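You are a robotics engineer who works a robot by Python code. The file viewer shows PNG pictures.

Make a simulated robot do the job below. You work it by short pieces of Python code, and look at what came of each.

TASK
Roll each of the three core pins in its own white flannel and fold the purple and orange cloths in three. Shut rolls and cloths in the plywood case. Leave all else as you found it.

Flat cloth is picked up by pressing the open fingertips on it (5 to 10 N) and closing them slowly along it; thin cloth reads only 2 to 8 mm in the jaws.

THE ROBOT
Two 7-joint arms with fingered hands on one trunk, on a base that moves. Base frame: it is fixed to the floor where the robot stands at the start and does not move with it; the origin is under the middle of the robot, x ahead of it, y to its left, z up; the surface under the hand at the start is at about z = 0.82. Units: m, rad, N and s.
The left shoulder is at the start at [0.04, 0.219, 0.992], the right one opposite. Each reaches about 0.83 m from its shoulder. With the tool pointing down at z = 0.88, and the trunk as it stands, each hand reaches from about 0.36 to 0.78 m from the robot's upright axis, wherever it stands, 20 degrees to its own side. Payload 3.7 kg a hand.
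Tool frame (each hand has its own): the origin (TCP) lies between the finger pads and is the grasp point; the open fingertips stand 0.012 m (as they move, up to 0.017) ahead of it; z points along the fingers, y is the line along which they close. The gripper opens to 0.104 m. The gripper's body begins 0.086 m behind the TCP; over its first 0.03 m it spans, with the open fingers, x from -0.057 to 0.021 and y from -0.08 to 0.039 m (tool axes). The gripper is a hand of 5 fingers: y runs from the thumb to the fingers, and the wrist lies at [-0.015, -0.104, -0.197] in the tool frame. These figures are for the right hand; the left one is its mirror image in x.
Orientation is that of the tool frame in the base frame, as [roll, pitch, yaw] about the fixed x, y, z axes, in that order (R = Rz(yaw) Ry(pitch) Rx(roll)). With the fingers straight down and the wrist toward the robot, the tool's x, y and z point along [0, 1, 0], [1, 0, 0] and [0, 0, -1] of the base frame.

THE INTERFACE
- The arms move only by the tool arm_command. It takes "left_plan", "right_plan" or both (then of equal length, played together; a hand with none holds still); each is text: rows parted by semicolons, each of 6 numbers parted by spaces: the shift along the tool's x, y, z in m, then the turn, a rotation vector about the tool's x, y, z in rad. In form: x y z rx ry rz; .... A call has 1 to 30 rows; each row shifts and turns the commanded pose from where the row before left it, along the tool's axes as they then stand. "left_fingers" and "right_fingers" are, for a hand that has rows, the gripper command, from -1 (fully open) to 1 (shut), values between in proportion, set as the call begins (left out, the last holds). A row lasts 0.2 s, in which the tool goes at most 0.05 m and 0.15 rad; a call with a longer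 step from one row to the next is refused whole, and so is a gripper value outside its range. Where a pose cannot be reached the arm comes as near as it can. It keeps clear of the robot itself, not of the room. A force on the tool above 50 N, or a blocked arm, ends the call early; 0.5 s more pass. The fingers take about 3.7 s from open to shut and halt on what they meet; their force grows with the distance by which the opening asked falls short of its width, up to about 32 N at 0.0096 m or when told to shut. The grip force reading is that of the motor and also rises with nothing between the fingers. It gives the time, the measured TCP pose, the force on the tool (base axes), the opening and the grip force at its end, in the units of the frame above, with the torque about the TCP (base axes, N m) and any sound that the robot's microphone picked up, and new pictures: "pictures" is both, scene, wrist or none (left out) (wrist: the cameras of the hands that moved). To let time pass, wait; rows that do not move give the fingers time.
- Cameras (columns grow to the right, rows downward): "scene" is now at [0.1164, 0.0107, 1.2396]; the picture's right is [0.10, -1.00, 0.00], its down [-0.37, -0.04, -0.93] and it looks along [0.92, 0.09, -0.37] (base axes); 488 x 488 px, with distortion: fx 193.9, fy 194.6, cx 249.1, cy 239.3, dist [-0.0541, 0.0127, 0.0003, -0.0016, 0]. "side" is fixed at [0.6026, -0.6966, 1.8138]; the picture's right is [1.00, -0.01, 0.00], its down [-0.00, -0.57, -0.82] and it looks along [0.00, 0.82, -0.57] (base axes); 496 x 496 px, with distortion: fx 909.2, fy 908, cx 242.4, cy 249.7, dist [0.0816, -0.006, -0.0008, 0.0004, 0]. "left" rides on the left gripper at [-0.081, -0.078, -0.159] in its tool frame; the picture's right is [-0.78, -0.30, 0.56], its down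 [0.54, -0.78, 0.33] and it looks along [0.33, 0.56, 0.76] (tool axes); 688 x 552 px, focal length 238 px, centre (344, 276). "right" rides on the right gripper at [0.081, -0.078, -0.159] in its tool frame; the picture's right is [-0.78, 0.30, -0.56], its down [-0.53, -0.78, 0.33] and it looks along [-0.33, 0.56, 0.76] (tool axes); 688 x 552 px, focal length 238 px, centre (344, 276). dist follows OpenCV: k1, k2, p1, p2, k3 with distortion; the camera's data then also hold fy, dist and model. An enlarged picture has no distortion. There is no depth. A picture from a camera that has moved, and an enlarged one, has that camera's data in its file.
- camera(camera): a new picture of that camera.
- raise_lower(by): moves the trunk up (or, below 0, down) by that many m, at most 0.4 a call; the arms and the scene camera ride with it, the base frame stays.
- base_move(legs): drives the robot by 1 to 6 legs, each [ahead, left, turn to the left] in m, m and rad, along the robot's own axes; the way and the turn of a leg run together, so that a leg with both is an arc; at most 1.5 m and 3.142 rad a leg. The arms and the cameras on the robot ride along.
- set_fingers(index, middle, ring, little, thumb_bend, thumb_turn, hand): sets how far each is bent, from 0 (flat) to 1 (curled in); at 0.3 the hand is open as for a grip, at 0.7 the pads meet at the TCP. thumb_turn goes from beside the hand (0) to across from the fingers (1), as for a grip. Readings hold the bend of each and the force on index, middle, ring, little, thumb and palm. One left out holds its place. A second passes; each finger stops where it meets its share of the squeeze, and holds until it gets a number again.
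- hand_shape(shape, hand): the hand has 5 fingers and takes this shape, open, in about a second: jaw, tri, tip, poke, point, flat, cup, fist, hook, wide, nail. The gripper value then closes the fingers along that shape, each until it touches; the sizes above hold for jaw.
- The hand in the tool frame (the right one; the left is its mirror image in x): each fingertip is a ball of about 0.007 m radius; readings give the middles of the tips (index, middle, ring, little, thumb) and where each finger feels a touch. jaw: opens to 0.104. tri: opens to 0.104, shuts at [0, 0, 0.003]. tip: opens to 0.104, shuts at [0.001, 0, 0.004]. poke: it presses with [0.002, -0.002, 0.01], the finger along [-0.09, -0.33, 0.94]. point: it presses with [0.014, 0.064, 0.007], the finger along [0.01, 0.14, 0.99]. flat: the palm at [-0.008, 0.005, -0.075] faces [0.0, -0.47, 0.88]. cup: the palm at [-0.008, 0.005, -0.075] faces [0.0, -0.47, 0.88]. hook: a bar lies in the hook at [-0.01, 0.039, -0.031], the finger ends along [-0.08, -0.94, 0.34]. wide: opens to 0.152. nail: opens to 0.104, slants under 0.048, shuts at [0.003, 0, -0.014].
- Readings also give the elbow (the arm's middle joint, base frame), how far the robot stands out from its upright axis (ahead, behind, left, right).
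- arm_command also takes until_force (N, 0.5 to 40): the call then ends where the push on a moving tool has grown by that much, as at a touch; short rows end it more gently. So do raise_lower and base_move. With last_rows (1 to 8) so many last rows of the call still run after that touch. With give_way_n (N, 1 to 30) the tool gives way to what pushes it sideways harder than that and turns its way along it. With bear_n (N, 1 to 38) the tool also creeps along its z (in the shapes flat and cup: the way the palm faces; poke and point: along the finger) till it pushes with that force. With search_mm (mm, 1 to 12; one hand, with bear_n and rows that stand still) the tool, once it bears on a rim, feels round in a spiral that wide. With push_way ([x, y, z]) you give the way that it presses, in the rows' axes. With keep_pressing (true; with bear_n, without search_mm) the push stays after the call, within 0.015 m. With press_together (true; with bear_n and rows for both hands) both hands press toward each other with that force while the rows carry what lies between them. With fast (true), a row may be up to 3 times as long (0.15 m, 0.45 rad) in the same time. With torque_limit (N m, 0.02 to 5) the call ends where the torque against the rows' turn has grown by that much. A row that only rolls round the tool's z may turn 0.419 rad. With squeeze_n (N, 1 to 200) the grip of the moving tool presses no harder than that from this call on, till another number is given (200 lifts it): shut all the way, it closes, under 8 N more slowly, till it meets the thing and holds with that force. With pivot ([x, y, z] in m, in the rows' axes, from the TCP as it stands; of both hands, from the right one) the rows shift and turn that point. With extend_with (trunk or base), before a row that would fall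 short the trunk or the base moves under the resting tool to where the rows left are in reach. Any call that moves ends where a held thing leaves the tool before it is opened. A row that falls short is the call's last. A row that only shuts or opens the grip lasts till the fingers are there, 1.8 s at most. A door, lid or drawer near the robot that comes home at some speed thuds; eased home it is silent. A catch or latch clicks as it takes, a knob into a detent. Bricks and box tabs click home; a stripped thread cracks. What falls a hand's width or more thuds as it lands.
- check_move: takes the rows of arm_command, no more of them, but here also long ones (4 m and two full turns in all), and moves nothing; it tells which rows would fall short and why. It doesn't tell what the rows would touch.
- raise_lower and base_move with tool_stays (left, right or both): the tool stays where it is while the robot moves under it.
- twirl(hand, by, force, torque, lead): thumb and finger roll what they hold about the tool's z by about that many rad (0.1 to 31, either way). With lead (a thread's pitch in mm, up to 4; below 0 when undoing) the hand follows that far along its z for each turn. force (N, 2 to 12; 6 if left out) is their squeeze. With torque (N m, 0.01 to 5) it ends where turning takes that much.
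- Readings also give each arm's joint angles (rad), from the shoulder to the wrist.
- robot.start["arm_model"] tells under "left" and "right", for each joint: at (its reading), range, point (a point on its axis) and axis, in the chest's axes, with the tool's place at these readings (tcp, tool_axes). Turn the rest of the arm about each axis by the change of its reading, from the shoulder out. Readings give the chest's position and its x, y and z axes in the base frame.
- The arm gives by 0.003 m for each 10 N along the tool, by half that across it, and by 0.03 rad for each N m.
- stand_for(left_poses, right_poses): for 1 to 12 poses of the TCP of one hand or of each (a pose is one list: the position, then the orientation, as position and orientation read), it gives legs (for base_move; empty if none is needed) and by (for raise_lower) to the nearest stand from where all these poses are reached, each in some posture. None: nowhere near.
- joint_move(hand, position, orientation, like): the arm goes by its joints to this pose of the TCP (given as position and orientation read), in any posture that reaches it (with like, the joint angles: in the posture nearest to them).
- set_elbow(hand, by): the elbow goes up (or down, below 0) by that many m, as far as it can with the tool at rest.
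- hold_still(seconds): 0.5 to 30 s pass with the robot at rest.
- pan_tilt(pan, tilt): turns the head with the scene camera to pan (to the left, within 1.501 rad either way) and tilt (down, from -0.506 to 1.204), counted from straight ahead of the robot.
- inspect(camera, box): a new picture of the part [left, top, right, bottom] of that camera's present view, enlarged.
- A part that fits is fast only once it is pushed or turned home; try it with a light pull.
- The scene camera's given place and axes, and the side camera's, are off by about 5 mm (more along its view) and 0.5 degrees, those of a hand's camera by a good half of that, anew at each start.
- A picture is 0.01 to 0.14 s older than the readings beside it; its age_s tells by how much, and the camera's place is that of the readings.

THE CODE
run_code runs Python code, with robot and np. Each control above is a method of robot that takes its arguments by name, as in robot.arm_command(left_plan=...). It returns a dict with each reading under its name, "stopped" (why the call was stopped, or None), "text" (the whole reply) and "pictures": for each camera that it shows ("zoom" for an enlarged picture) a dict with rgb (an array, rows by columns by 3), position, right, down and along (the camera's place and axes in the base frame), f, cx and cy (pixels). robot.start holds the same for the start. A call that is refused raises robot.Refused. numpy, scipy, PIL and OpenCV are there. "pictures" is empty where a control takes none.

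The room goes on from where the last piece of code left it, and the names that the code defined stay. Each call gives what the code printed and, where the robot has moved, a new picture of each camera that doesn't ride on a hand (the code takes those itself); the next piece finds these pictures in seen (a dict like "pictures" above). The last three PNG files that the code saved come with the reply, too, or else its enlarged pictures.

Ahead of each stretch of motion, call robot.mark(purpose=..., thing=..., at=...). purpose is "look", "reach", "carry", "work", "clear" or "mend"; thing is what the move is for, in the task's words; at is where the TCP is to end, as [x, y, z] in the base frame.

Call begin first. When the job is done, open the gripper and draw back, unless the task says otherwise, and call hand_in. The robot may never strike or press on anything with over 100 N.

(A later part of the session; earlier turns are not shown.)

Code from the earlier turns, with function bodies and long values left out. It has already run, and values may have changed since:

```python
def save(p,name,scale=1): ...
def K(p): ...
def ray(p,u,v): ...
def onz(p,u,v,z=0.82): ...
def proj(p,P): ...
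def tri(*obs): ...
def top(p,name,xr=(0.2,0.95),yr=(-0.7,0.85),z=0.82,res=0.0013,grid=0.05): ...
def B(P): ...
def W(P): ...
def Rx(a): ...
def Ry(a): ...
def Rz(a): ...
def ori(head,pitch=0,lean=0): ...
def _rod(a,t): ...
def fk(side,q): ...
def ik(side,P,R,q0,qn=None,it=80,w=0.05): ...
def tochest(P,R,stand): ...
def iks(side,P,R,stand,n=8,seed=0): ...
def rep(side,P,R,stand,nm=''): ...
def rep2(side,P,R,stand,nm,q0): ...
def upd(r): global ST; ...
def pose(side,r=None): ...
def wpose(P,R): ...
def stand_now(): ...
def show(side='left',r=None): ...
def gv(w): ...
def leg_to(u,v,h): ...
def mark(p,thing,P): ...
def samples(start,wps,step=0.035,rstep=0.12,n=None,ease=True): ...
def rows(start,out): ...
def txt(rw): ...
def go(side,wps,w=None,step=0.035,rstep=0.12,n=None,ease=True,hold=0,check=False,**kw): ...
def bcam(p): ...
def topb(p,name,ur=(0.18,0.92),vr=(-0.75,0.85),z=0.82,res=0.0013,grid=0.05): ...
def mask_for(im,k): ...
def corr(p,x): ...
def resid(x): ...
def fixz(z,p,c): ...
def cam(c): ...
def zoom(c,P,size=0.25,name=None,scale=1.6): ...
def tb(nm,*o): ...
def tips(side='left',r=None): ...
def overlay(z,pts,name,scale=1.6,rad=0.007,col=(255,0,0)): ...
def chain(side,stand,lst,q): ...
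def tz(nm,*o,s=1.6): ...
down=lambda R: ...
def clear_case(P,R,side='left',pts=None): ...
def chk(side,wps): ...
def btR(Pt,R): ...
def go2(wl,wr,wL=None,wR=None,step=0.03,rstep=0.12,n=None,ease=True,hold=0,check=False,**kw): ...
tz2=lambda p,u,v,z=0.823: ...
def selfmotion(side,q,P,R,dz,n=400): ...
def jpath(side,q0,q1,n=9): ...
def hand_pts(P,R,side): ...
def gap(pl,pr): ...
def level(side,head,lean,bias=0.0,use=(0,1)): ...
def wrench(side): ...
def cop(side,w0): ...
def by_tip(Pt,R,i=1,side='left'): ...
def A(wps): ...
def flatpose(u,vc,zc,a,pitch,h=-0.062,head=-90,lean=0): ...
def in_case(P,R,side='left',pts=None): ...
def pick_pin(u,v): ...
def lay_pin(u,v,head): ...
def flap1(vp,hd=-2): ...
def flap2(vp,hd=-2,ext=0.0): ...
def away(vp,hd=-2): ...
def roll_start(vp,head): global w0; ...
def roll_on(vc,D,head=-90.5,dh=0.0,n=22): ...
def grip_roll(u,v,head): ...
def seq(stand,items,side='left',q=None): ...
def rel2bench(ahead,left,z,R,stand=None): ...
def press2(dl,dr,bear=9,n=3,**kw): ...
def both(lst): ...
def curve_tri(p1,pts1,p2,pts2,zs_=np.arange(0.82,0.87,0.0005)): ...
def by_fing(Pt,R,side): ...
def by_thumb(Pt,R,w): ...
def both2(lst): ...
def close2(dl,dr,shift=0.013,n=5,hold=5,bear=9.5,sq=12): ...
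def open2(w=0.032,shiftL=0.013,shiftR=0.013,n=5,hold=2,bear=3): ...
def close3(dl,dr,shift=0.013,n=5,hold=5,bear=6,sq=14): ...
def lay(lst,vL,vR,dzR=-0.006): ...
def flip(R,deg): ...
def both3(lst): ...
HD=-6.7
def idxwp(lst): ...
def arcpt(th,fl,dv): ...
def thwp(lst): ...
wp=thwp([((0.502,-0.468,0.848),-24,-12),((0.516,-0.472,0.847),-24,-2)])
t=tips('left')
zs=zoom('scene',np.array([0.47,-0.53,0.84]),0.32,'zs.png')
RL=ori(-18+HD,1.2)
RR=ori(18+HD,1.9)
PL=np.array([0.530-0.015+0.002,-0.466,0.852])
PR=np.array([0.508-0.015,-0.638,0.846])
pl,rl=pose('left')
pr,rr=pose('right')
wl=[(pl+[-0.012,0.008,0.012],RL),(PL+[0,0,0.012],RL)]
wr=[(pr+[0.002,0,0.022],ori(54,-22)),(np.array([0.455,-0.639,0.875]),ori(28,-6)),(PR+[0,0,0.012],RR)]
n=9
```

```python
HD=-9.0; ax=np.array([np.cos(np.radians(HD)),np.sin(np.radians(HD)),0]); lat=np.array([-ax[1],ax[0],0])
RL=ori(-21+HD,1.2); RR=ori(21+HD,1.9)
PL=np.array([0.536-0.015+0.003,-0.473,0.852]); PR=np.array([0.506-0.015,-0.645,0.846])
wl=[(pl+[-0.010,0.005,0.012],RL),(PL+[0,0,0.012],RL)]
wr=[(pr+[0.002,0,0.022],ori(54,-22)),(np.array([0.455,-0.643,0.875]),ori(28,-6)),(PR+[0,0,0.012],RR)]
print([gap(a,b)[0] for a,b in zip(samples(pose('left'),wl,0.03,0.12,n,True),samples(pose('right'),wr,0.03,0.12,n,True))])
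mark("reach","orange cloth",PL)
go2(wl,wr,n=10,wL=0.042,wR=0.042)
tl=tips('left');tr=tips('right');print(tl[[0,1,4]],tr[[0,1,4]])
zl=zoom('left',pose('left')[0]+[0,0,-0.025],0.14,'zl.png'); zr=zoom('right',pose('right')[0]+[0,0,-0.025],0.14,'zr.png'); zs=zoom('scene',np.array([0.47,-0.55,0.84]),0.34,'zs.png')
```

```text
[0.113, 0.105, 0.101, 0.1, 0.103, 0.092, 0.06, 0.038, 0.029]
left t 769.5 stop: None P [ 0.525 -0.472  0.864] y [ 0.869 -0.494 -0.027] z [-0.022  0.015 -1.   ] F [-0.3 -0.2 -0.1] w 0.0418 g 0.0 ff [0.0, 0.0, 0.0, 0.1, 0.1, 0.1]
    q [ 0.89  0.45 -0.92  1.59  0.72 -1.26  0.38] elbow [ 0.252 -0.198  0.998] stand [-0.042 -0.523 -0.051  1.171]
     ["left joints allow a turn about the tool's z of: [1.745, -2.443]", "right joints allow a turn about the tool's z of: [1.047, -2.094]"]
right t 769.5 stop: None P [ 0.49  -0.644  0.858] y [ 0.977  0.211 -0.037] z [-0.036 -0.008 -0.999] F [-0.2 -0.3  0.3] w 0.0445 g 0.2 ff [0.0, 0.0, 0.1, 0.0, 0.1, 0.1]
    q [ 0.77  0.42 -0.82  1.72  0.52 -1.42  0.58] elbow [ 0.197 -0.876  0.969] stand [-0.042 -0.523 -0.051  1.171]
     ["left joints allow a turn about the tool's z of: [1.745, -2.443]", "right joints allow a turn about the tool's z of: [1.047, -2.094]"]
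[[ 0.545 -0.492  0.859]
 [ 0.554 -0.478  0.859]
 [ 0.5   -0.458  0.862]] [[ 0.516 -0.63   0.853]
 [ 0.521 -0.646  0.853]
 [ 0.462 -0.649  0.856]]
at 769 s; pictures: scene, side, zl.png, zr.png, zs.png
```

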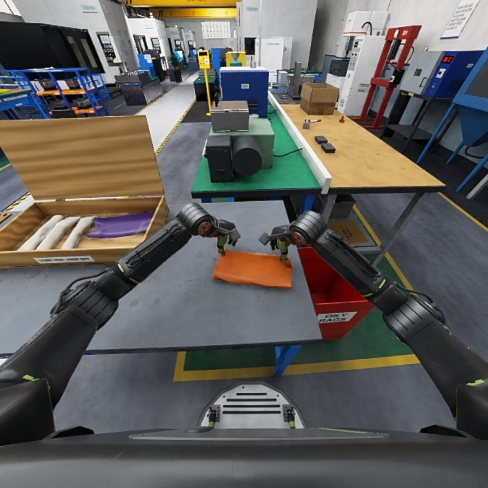

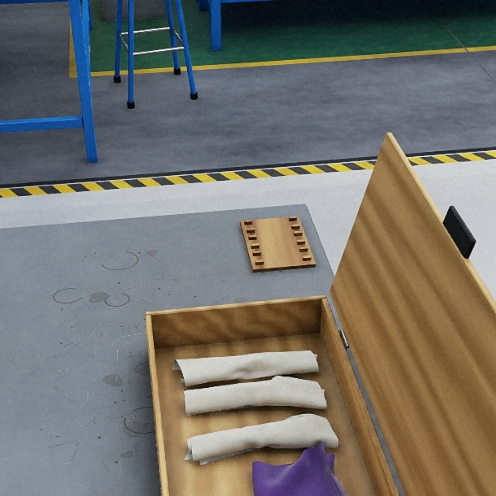

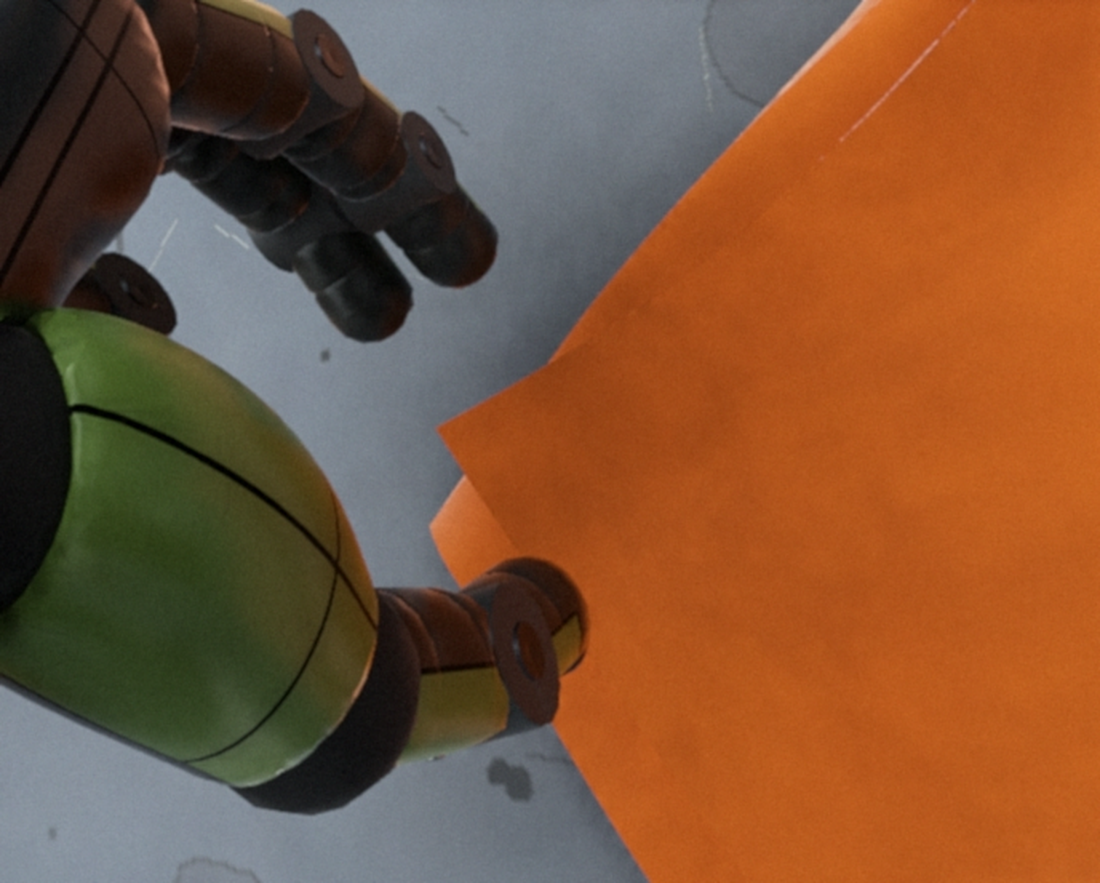

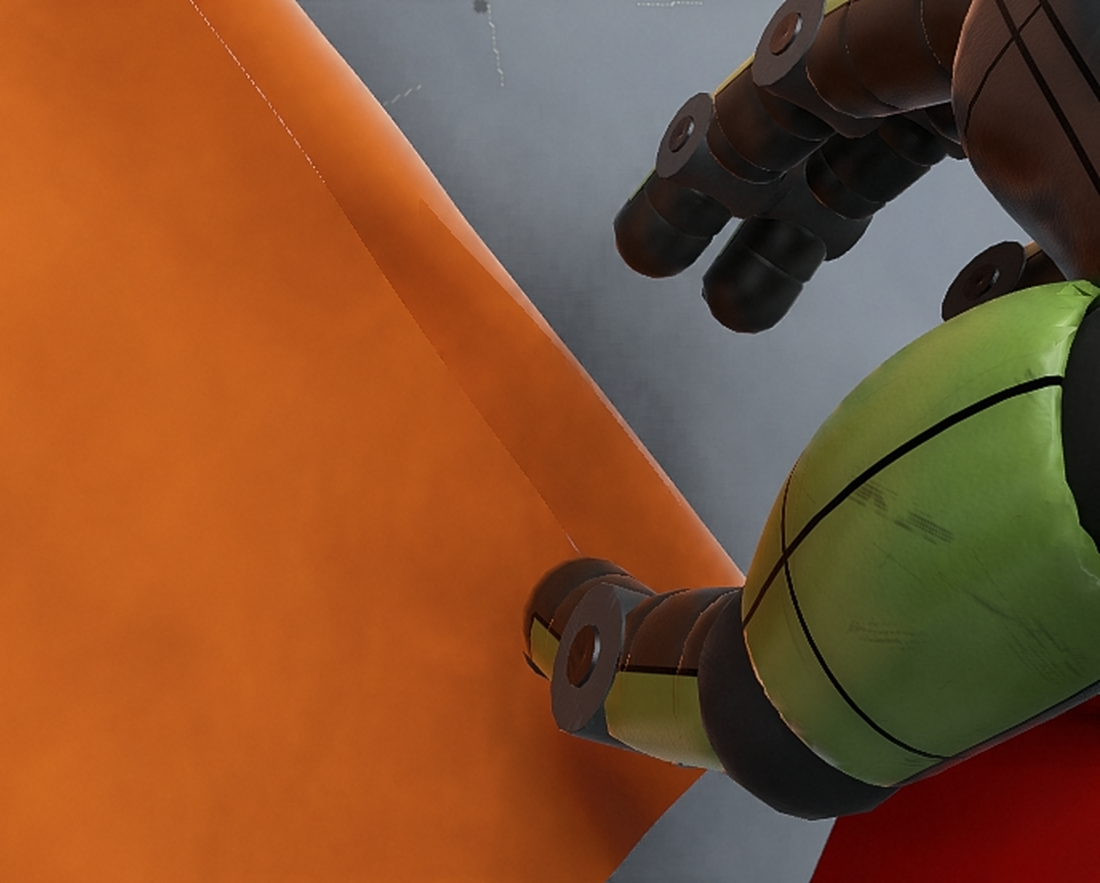

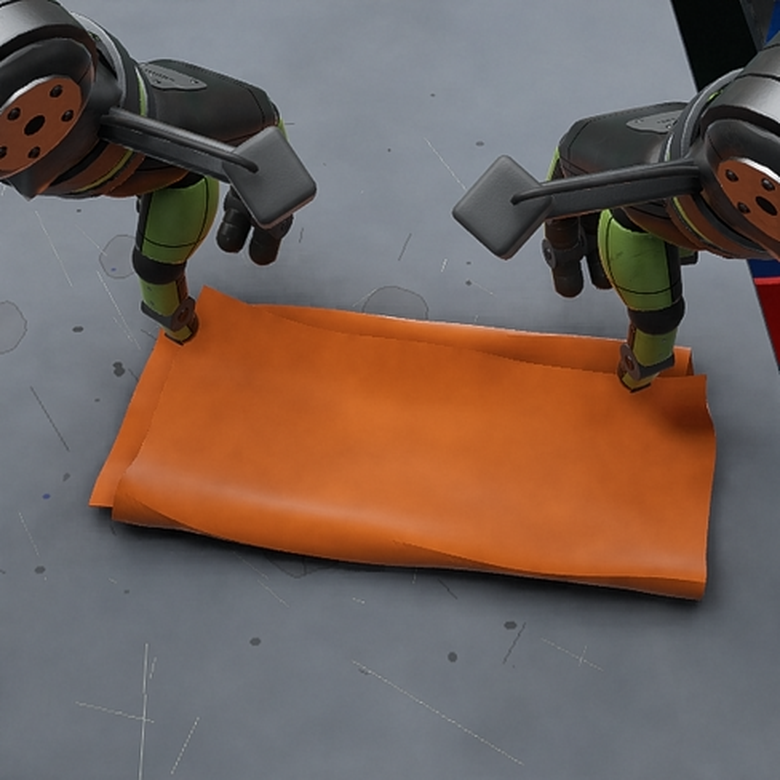

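```python
print('crease1 S',[B(onz(zs,x/1.6,y/1.6,0.834)).round(3) for x,y in [(260,303),(400,318),(550,335),(692,347)]])
print('top edge S',[B(onz(zs,x/1.6,y/1.6,0.834)).round(3) for x,y in [(205,287),(360,338),(560,367),(706,375)]])
print('crease2 S',[B(onz(zs,x/1.6,y/1.6,0.826)).round(3) for x,y in [(113,520),(350,562),(560,582),(703,599)]])
print('L',[B(onz(zl,x/1.6,y/1.6,0.836)).round(3) for x,y in [(430,527),(550,362),(660,218),(780,90),(438,428),(510,540)]])
print('R',[B(onz(zr,x/1.6,y/1.6,0.831)).round(3) for x,y in [(300,5),(450,205),(600,395),(742,575)]],[B(onz(zr,x/1.6,y/1.6,0.827)).round(3) for x,y in [(320,175),(450,370),(578,550),(700,775)]])
```

```text
crease1 S [array([ 0.53 , -0.49 ,  0.834]), array([ 0.518, -0.556,  0.834]), array([ 0.504, -0.624,  0.834]), array([ 0.493, -0.688,  0.834])]
top edge S [array([ 0.542, -0.464,  0.834]), array([ 0.507, -0.537,  0.834]), array([ 0.485, -0.626,  0.834]), array([ 0.477, -0.692,  0.834])]
crease2 S [array([ 0.42 , -0.428,  0.826]), array([ 0.395, -0.528,  0.826]), array([ 0.381, -0.613,  0.826]), array([ 0.37 , -0.67 ,  0.826])]
L [array([ 0.538, -0.448,  0.836]), array([ 0.535, -0.482,  0.836]), array([ 0.532, -0.512,  0.836]), array([ 0.526, -0.539,  0.836]), array([ 0.547, -0.461,  0.836]), array([ 0.524, -0.455,  0.836])]
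R [array([ 0.518, -0.568,  0.831]), array([ 0.51 , -0.607,  0.831]), array([ 0.503, -0.646,  0.831]), array([ 0.496, -0.685,  0.831])] [array([ 0.501, -0.589,  0.827]), array([ 0.491, -0.624,  0.827]), array([ 0.482, -0.659,  0.827]), array([ 0.467, -0.697,  0.827])]
at 769 s; pictures: none, as the robot has not moved
```

```python
wl0=wrench('left'); wr0=wrench('right')
pl,rl=pose('left'); pr,rr=pose('right')
dl=np.array([-0.002,-0.012,0]); dr=np.array([-0.005,-0.016,0])
mark("reach","orange cloth",pl+dl+[0,0,-0.026])
go2([(pl+dl+[0,0,-0.004],RL),(pl+dl+[0,0,-0.017],RL),(pl+dl+[0,0,-0.030],RL)],[(pr+dr+[0,0,-0.004],RR),(pr+dr+[0,0,-0.017],RR),(pr+dr+[0,0,-0.030],RR)],n=7,ease=False,until_force=2.5)
press2(0,0,bear=6,n=3)
print(tips('left')[[0,1,4]],tips('right')[[0,1,4]])
zl=zoom('left',pose('left')[0],0.14,'zl.png'); zr=zoom('right',pose('right')[0],0.14,'zr.png')
```

```text
left t 772.0 stop: stopped in row 7 (right hand): the force on the tool changed by as much as was asked; the commanded pose now lies on the row's line, as far along as the tool got P [ 0.522 -0.484  0.838] y [ 0.864 -0.503 -0.021] z [-0.016  0.013 -1.   ] F [-0.2  0.2  0.6] w 0.0421 g 0.1 ff [0.1, 0.0, 0.0, 0.1, 0.1, 0.1]
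    q [ 0.87  0.43 -0.96  1.55  0.68 -1.2   0.39] elbow [ 0.249 -0.204  0.99 ] stand [-0.042 -0.523 -0.051  1.172]
     ["left joints allow a turn about the tool's z of: [1.571, -1.92]", "right joints allow a turn about the tool's z of: [1.222, -2.269]", "stopped in row 7 (right hand): the force on the tool changed by as much as was asked; the commanded pose now lies on the row's line, as far along as the tool got"]
right t 772.0 stop: stopped in row 7 (right hand): the force on the tool changed by as much as was asked; the commanded pose now lies on the row's line, as far along as the tool got P [ 0.486 -0.66   0.832] y [ 0.977  0.211 -0.035] z [-0.034 -0.007 -0.999] F [ 0.  -0.6  2.5] w 0.0428 g 0.0 ff [0.0, 0.1, 0.0, 0.1, 0.1, 0.1]
    q [ 0.71  0.46 -0.82  1.72  0.51 -1.35  0.56] elbow [ 0.182 -0.887  0.961] stand [-0.042 -0.523 -0.051  1.172]
     ["left joints allow a turn about the tool's z of: [1.571, -1.92]", "right joints allow a turn about the tool's z of: [1.222, -2.269]", "stopped in row 7 (right hand): the force on the tool changed by as much as was asked; the commanded pose now lies on the row's line, as far along as the tool got"]
left t 772.9 stop: None P [ 0.522 -0.485  0.838] y [ 0.864 -0.503 -0.018] z [-0.013  0.012 -1.   ] F [-0.7  0.8  6.5] w 0.0423 g 0.1 ff [2.4, 0.0, 0.1, 0.0, 0.1, 0.0]
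    q [ 0.87  0.43 -0.96  1.55  0.68 -1.19  0.39] elbow [ 0.249 -0.205  0.99 ] stand [-0.042 -0.523 -0.051  1.172]
     ["left joints allow a turn about the tool's z of: [1.571, -2.094]", "right joints allow a turn about the tool's z of: [1.222, -2.094]"]
right t 772.9 stop: None P [ 0.486 -0.66   0.832] y [ 0.976  0.212 -0.037] z [-0.036 -0.008 -0.999] F [-0.2 -0.6  6. ] w 0.043 g 0.0 ff [0.0, 0.1, 0.0, 0.0, 0.0, 0.0]
    q [ 0.71  0.46 -0.82  1.71  0.51 -1.35  0.56] elbow [ 0.182 -0.887  0.961] stand [-0.042 -0.523 -0.051  1.172]
     ["left joints allow a turn about the tool's z of: [1.571, -2.094]", "right joints allow a turn about the tool's z of: [1.222, -2.094]"]
('F', array([-0.4,  1. ,  6.6]), 'cop(tool x,y)', array([-0.007, -0.001])) ('F', array([ 0.1, -0.3,  5.7]), 'cop(tool x,y)', array([-0.001, -0.034]))
[[ 0.542 -0.505  0.833]
 [ 0.551 -0.491  0.833]
 [ 0.498 -0.47   0.836]] [[ 0.512 -0.646  0.827]
 [ 0.517 -0.662  0.827]
 [ 0.458 -0.666  0.83 ]]
at 773 s; pictures: scene, side, zl.png, zr.png
```

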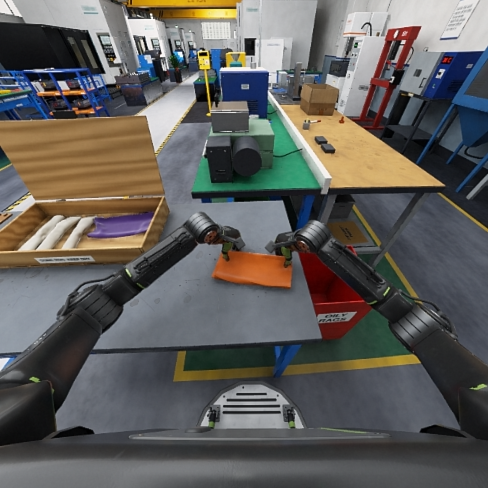

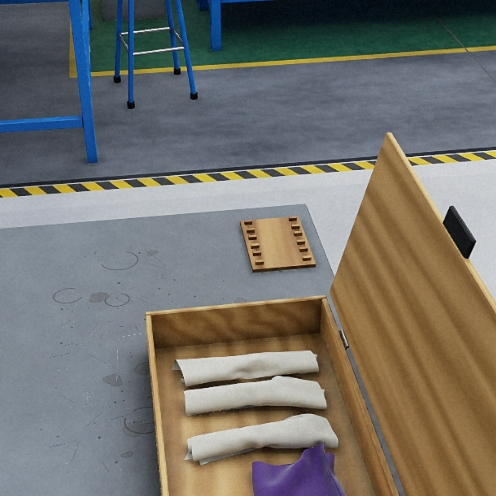

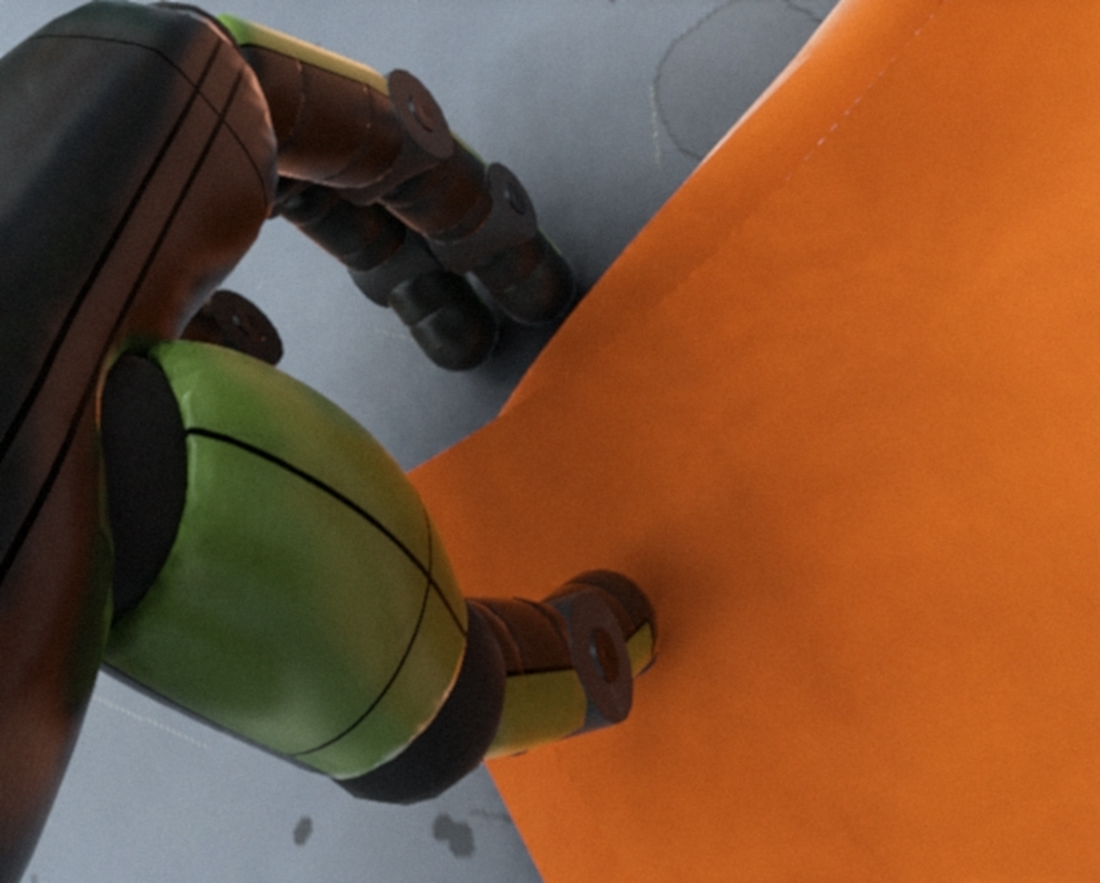

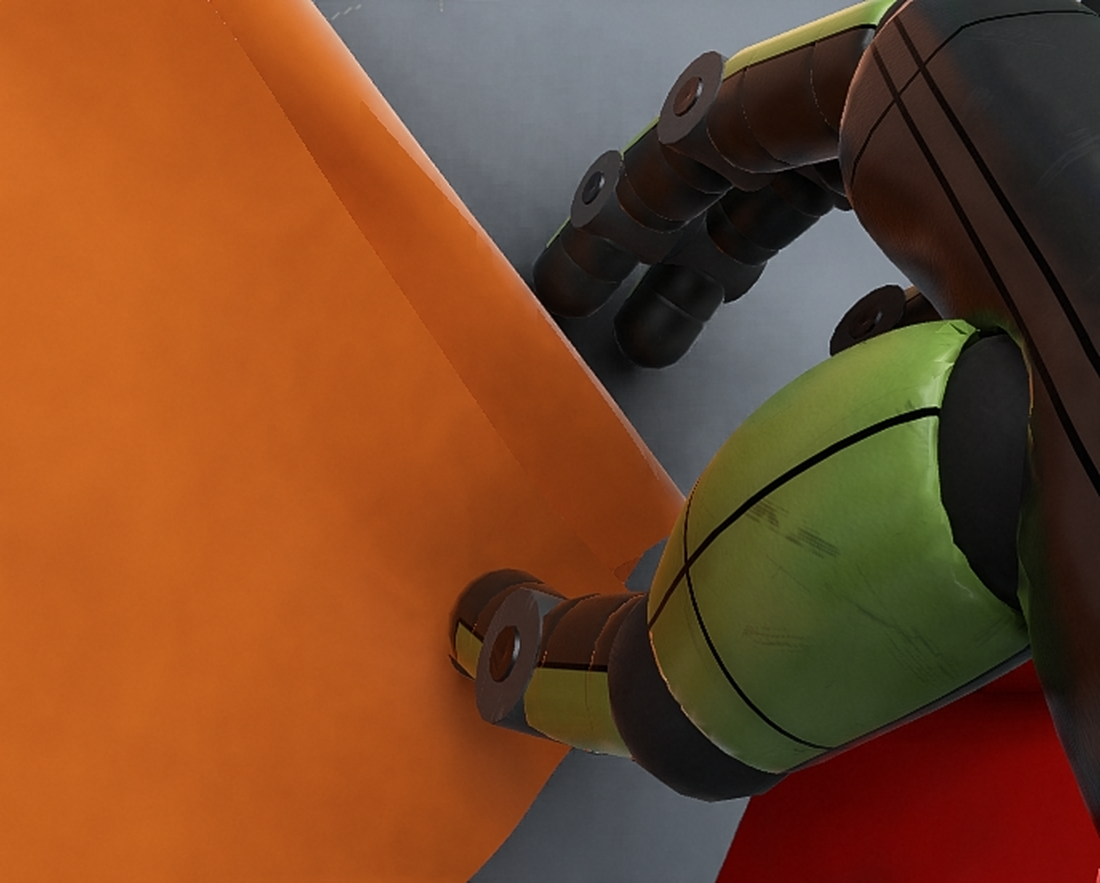

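```python
mark("carry","orange cloth",pose('left')[0]-ax*0.018)
close3(1.0,1.4,shift=-0.018,n=7,hold=5,bear=6,sq=14)
zl=zoom('left',pose('left')[0],0.14,'zl.png'); zr=zoom('right',pose('right')[0],0.14,'zr.png'); zs=zoom('scene',np.array([0.46,-0.55,0.84]),0.34,'zs.png')
```

```text
left t 775.8 stop: None P [ 0.507 -0.477  0.838] y [ 0.863 -0.504 -0.032] z [-0.027  0.016 -1.   ] F [-0.3 -2.8  6.4] w 0.0 g 13.6 ff [0.0, 0.1, 0.0, 0.0, 0.0, 0.0]
    q [ 0.84  0.47 -0.95  1.62  0.69 -1.22  0.41] elbow [ 0.241 -0.194  0.987] stand [-0.042 -0.523 -0.051  1.172]
     ["left joints allow a turn about the tool's z of: [1.745, -1.571]", "right joints allow a turn about the tool's z of: [1.396, -2.443]"]
right t 775.8 stop: None P [ 0.469 -0.662  0.833] y [ 0.976  0.211 -0.055] z [-0.054 -0.007 -0.998] F [1.6 2.6 5.1] w 0.0 g 13.7 ff [0.1, 0.0, 0.1, 0.0, 0.0, 0.1]
    q [ 0.69  0.49 -0.81  1.78  0.52 -1.38  0.58] elbow [ 0.174 -0.893  0.959] stand [-0.042 -0.523 -0.051  1.172]
     ["left joints allow a turn about the tool's z of: [1.745, -1.571]", "right joints allow a turn about the tool's z of: [1.396, -2.443]"]
('F', array([ 0. , -2.6,  6.5]), 'cop(tool x,y)', array([-0.002, -0.013])) ('F', array([1.8, 2.9, 4.8]), 'cop(tool x,y)', array([ 0.007, -0.005]))
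at 776 s; pictures: scene, side, zl.png, zr.png, zs.png
```

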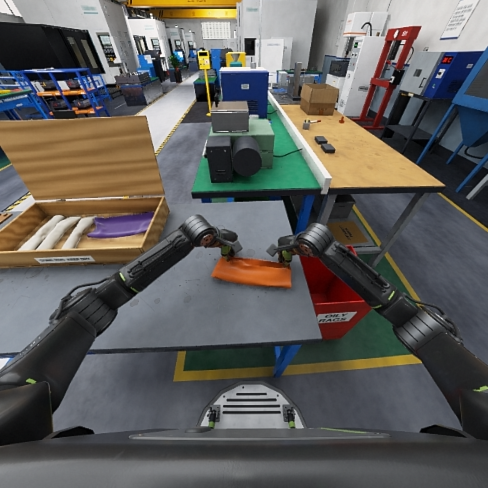

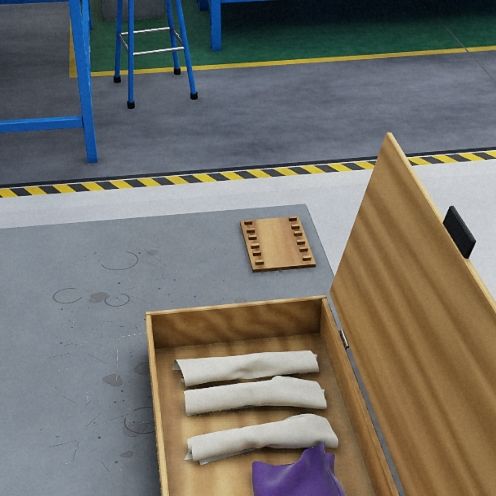

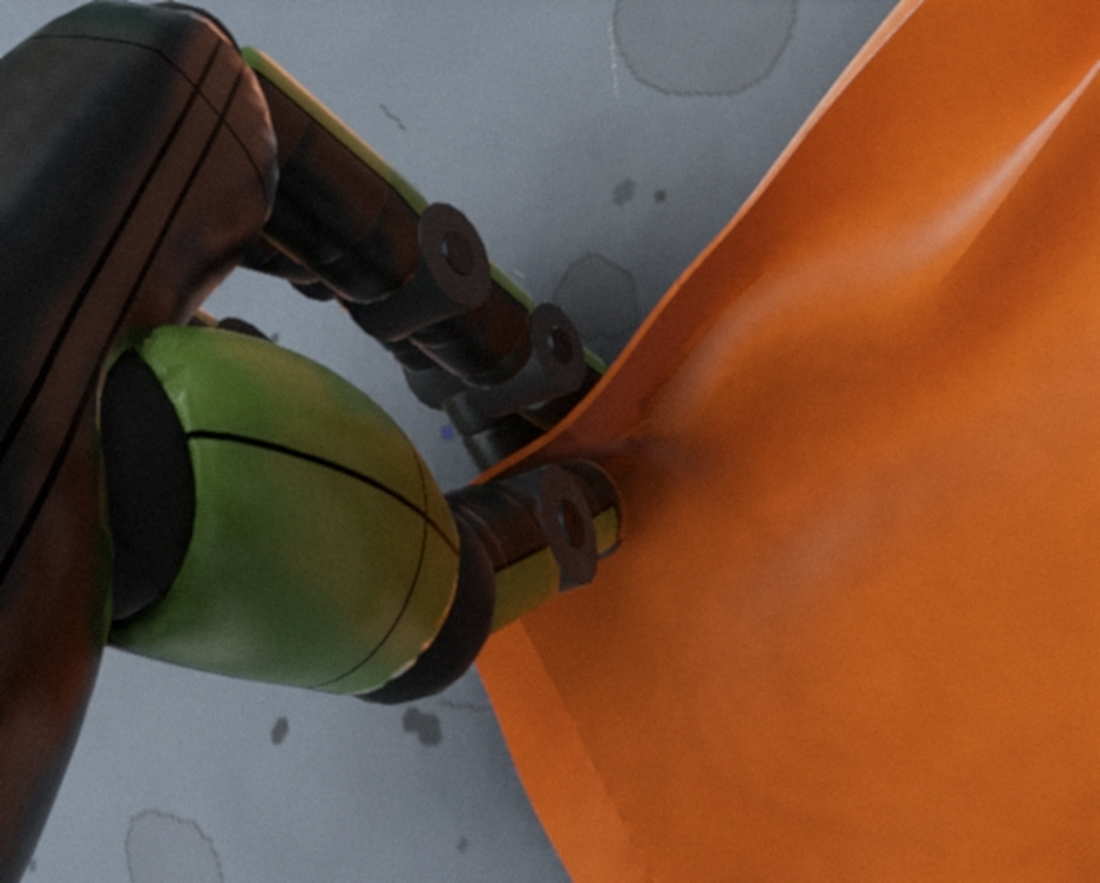

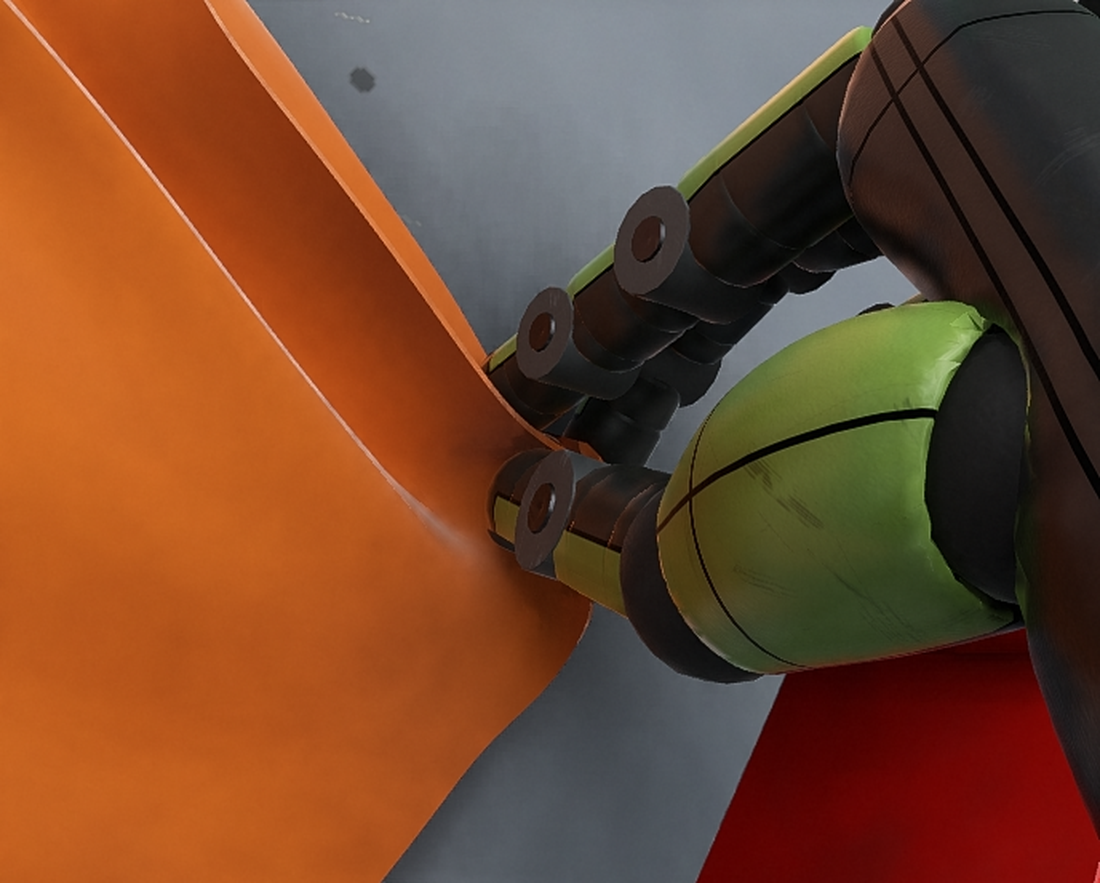

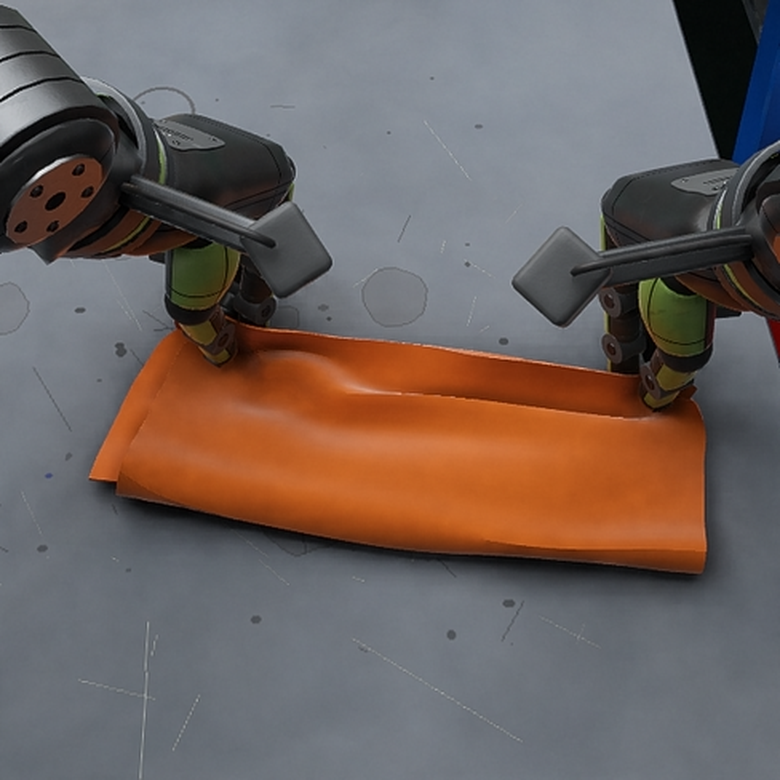

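```python
C=pose('right')[0]
zl=zoom('left',C,0.09,'zl.png'); zr=zoom('right',C,0.06,'zr.png'); zs2=zoom('scene',C,0.1,'zs.png')
```

```text
at 776 s; pictures: zl.png, zr.png, zs.png
```

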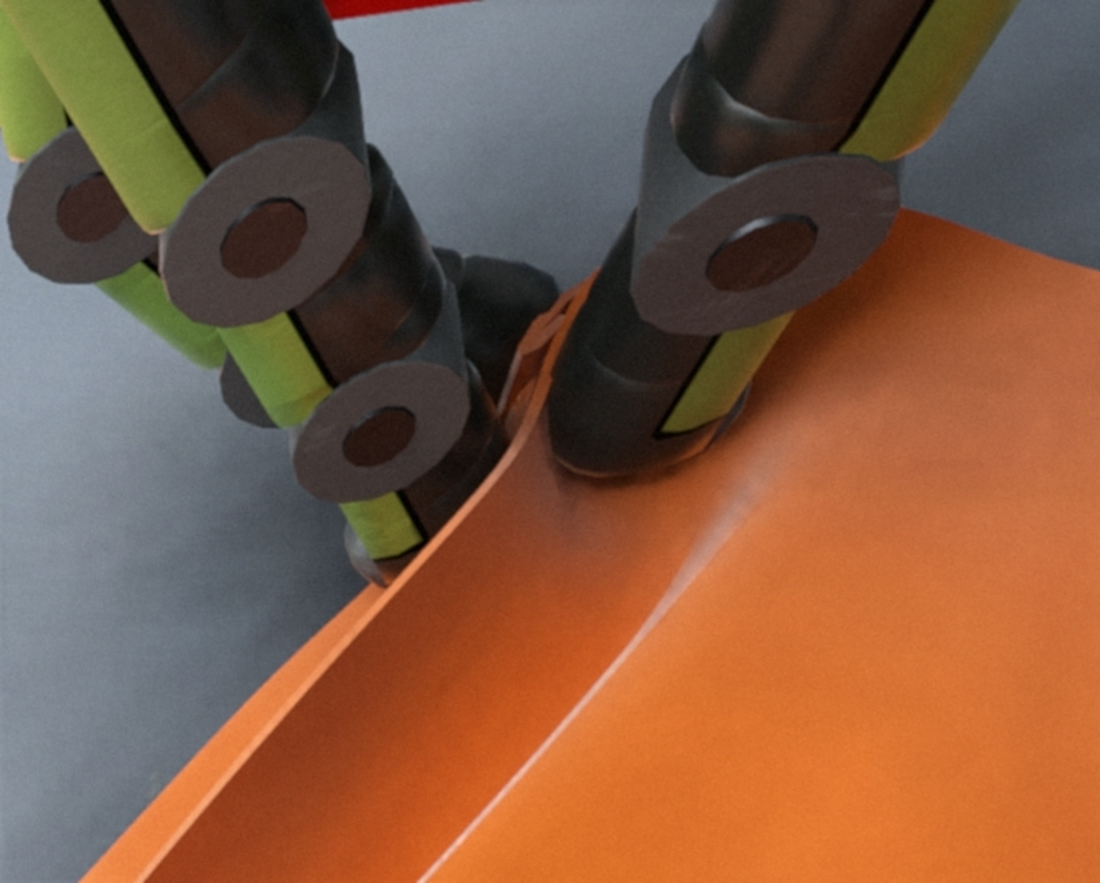

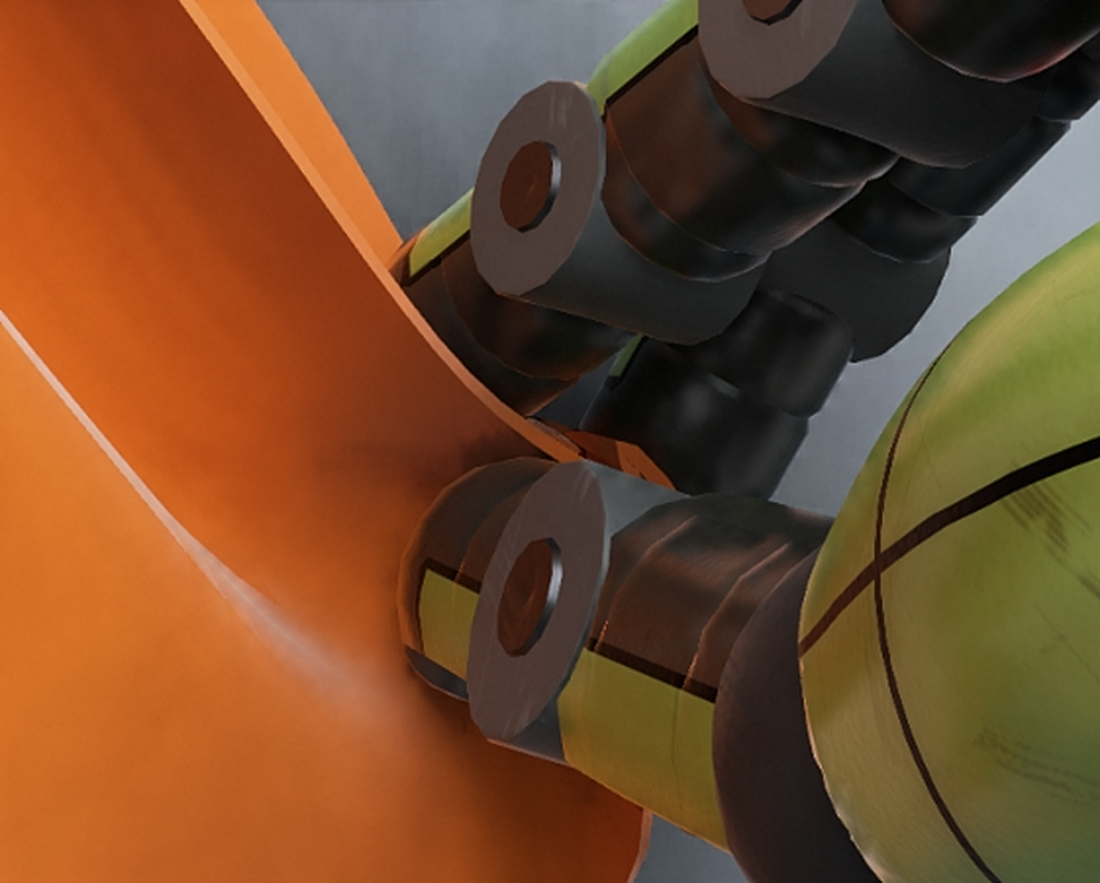

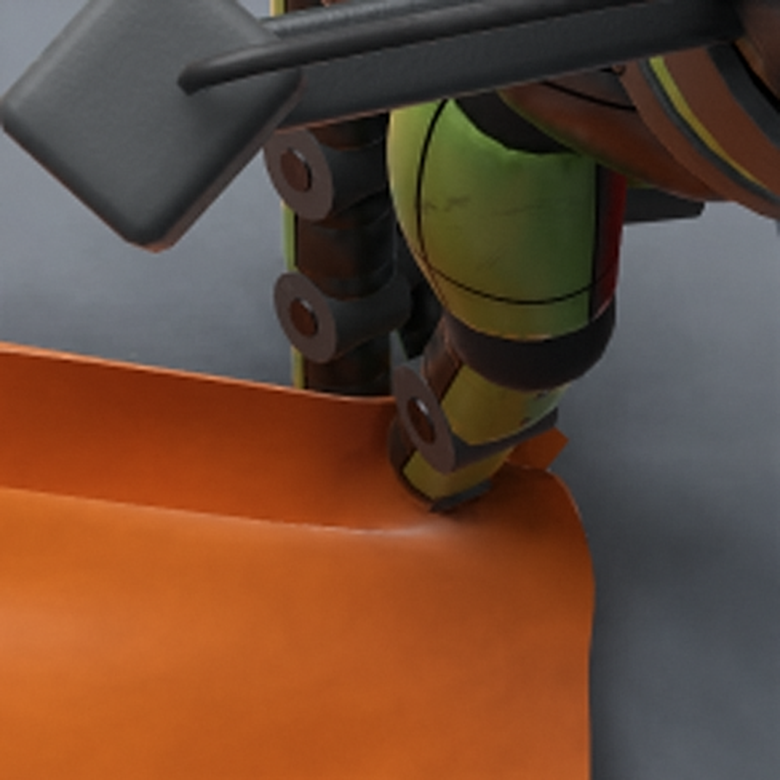

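```python
PL0,RL0=pose('left');PR0,RR0=pose('right')
d=PL0-PR0; sp=np.hypot(d[0],d[1]); HD=-np.degrees(np.arctan2(d[0],d[1])); print(sp,HD)
ax=np.array([np.cos(np.radians(HD)),np.sin(np.radians(HD)),0]); lat=np.array([-ax[1],ax[0],0])
wl,wr=both3([(-0.003,-0.003,0.025,-2,0),(-0.025,-0.025,0.068,-7,0),(-0.055,-0.055,0.105,-11,0)])
su,sv,sh=stand_now()[:3]
def rel(a,b,z): return np.array([su+a*np.cos(sh)-b*np.sin(sh),sv+a*np.sin(sh)+b*np.cos(sh),z])
dR=Rz(sh-np.radians(HD))
wl.append((rel(0.505,0.099,1.06),dR@flip(RL0,-12))); wr.append((rel(0.505,0.099-sp,1.054),dR@flip(RR0,-12)))
print(wl[-1][0],wr[-1][0],gap(wl[-1],wr[-1])); print(go2(wl,wr,n=14,check=True)[:100])
mark("carry","orange cloth",wl[-1][0])
go2(wl,wr,n=14)
zl=zoom('left',pose('right')[0]+[0,0.05,-0.06],0.3,'zl.png'); zs=zoom('scene',(pose('right')[0]+pose('left')[0])/2+[0,0,-0.05],0.4,'zs.png')
```

```text
0.18949113435725695 -11.484363693627733
[ 0.468 -0.45   1.06 ] [ 0.458 -0.639  1.054] (0.043, 30, 30)
every row is in reach
left fingertips at the last pose, as now bent (base frame): [[0.531, -0.386, 1
left t 779.1 stop: None P [ 0.468 -0.449  1.056] y [ 0.915 -0.368  0.163] z [ 0.177  0.004 -0.984] F [-0.6 -1.9 -0.1] w 0.0 g 13.9 ff [0.0, 0.1, 0.1, 0.0, 0.1, 0.1]
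    q [ 1.11  0.54 -0.77  2.07  0.74 -1.71  0.68] elbow [ 0.274 -0.172  1.061] stand [-0.042 -0.523 -0.051  1.172]
     ["left joints allow a turn about the tool's z of: [3.491, -2.269]", "right joints allow a turn about the tool's z of: [2.269, -3.491]"]
right t 779.1 stop: None P [ 0.457 -0.639  1.051] y [0.928 0.349 0.133] z [ 0.153 -0.032 -0.988] F [ 0.4  2.8 -0.2] w 0.0 g 13.5 ff [0.1, 0.0, 0.0, 0.1, 0.0, 0.0]
    q [ 1.03  0.42 -0.67  2.04  0.69 -1.78  0.53] elbow [ 0.242 -0.879  1.036] stand [-0.042 -0.523 -0.051  1.172]
     ["left joints allow a turn about the tool's z of: [3.491, -2.269]", "right joints allow a turn about the tool's z of: [2.269, -3.491]"]
at 780 s; pictures: scene, side, zl.png, zs.png
```

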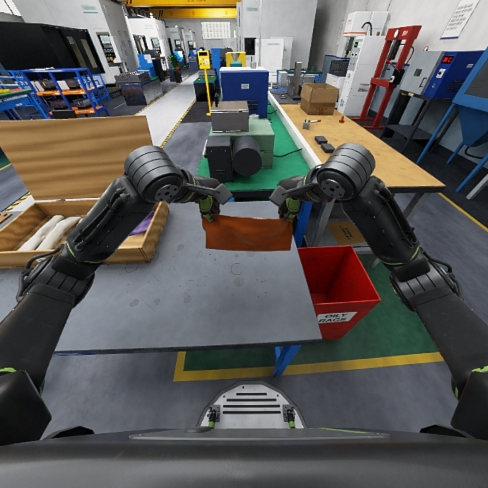

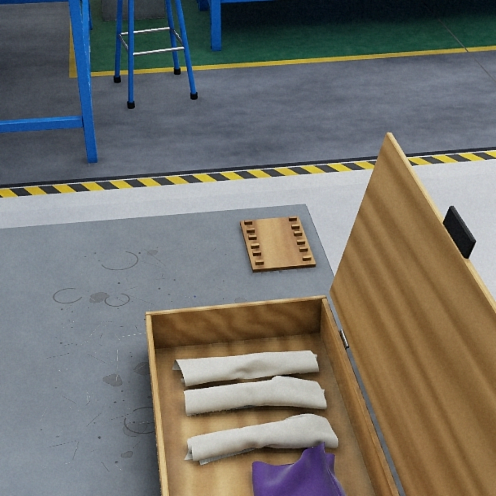

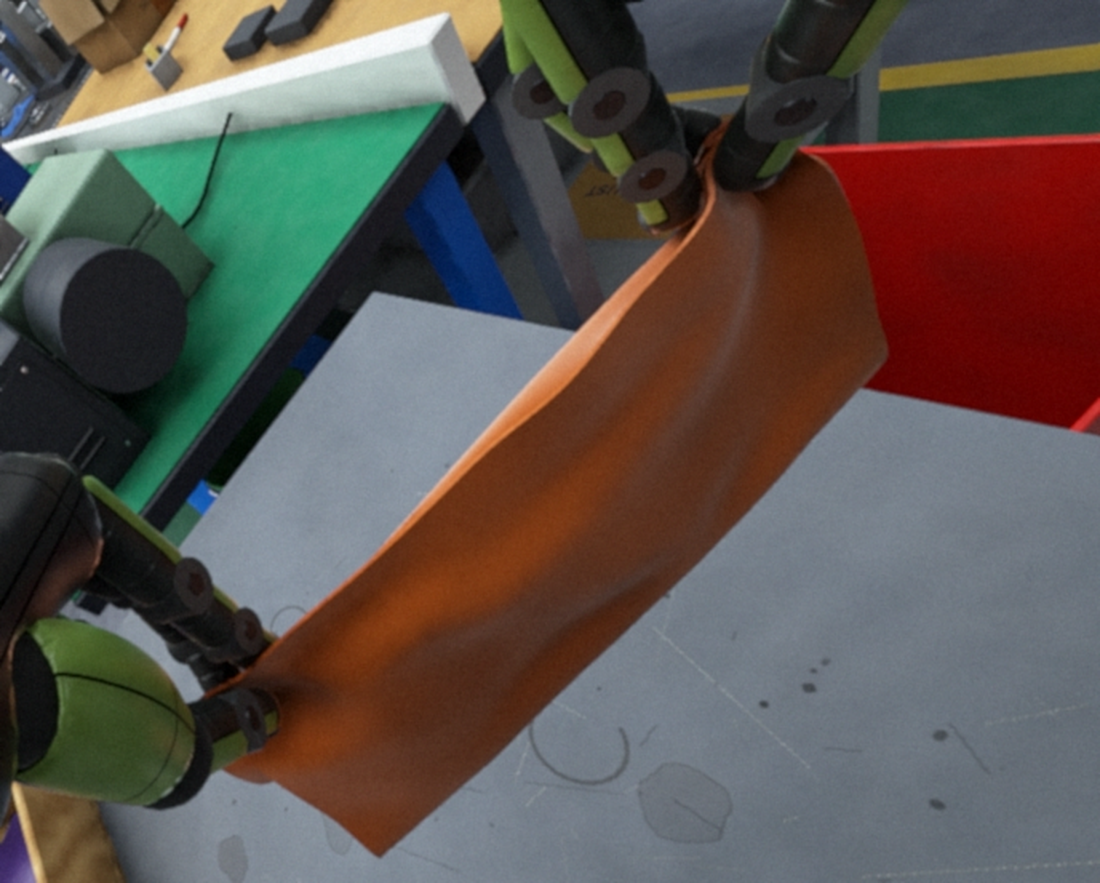

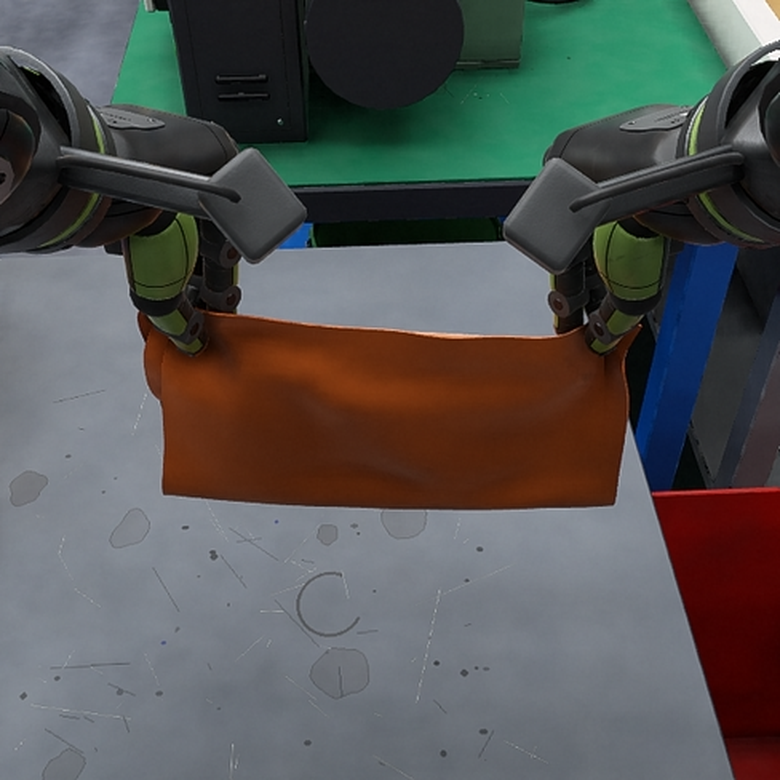

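```python
a_=tz('botL',(zs,163,493),(zl,380,855)); b_=tz('botR',(zs,615,505),(zl,887,352))
print(a_-pose('left')[0],b_-pose('right')[0])
print(leg_to(0.055,-0.028,0))
```

```text
botL [ 0.445 -0.417  0.953] [0.0014, 0.0014]
botR [ 0.432 -0.665  0.946] [0.0025, 0.0025]
[-0.023  0.032 -0.103] [-0.025 -0.026 -0.105]
[0.08422205793774008, 0.4969992999966093, 0.05099999999999999]
at 780 s; pictures: none, as the robot has not moved
```

```python
mark("carry","orange cloth",np.array([0.56,0.071,1.056]))
r=upd(robot.base_move(legs=[leg_to(0.055,-0.028,0)])); show('left'); show('right')
zs=zoom('scene',np.array([0.60,0.0,0.9]),0.6,'zs.png'); zl=zoom('left',np.array([0.58,0.0,0.88]),0.45,'zl.png'); zr=zoom('right',np.array([0.58,-0.04,0.88]),0.45,'zr.png')
```

```text
left t 783.3 stop: None P [0.56  0.069 1.057] y [ 0.933 -0.321  0.163] z [ 0.177  0.013 -0.984] F [-0.4 -2.3  0. ] w 0.0 g 14.0 ff [0.0, 0.0, 0.0, 0.0, 0.1, 0.0]
    q [ 1.11  0.54 -0.77  2.07  0.74 -1.7   0.68] elbow [0.351 0.336 1.061] stand [ 0.057 -0.034 -0.003  1.172]
right t 783.3 stop: None P [ 0.559 -0.122  1.05 ] y [0.909 0.394 0.133] z [ 0.155 -0.024 -0.988] F [0.4 3.3 0.1] w 0.0 g 13.6 ff [0.0, 0.1, 0.1, 0.0, 0.0, 0.0]
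    q [ 1.03  0.42 -0.67  2.04  0.69 -1.77  0.53] elbow [ 0.357 -0.373  1.035] stand [ 0.057 -0.034 -0.003  1.172]
at 783 s; pictures: scene, side, zs.png, zl.png, zr.png
```

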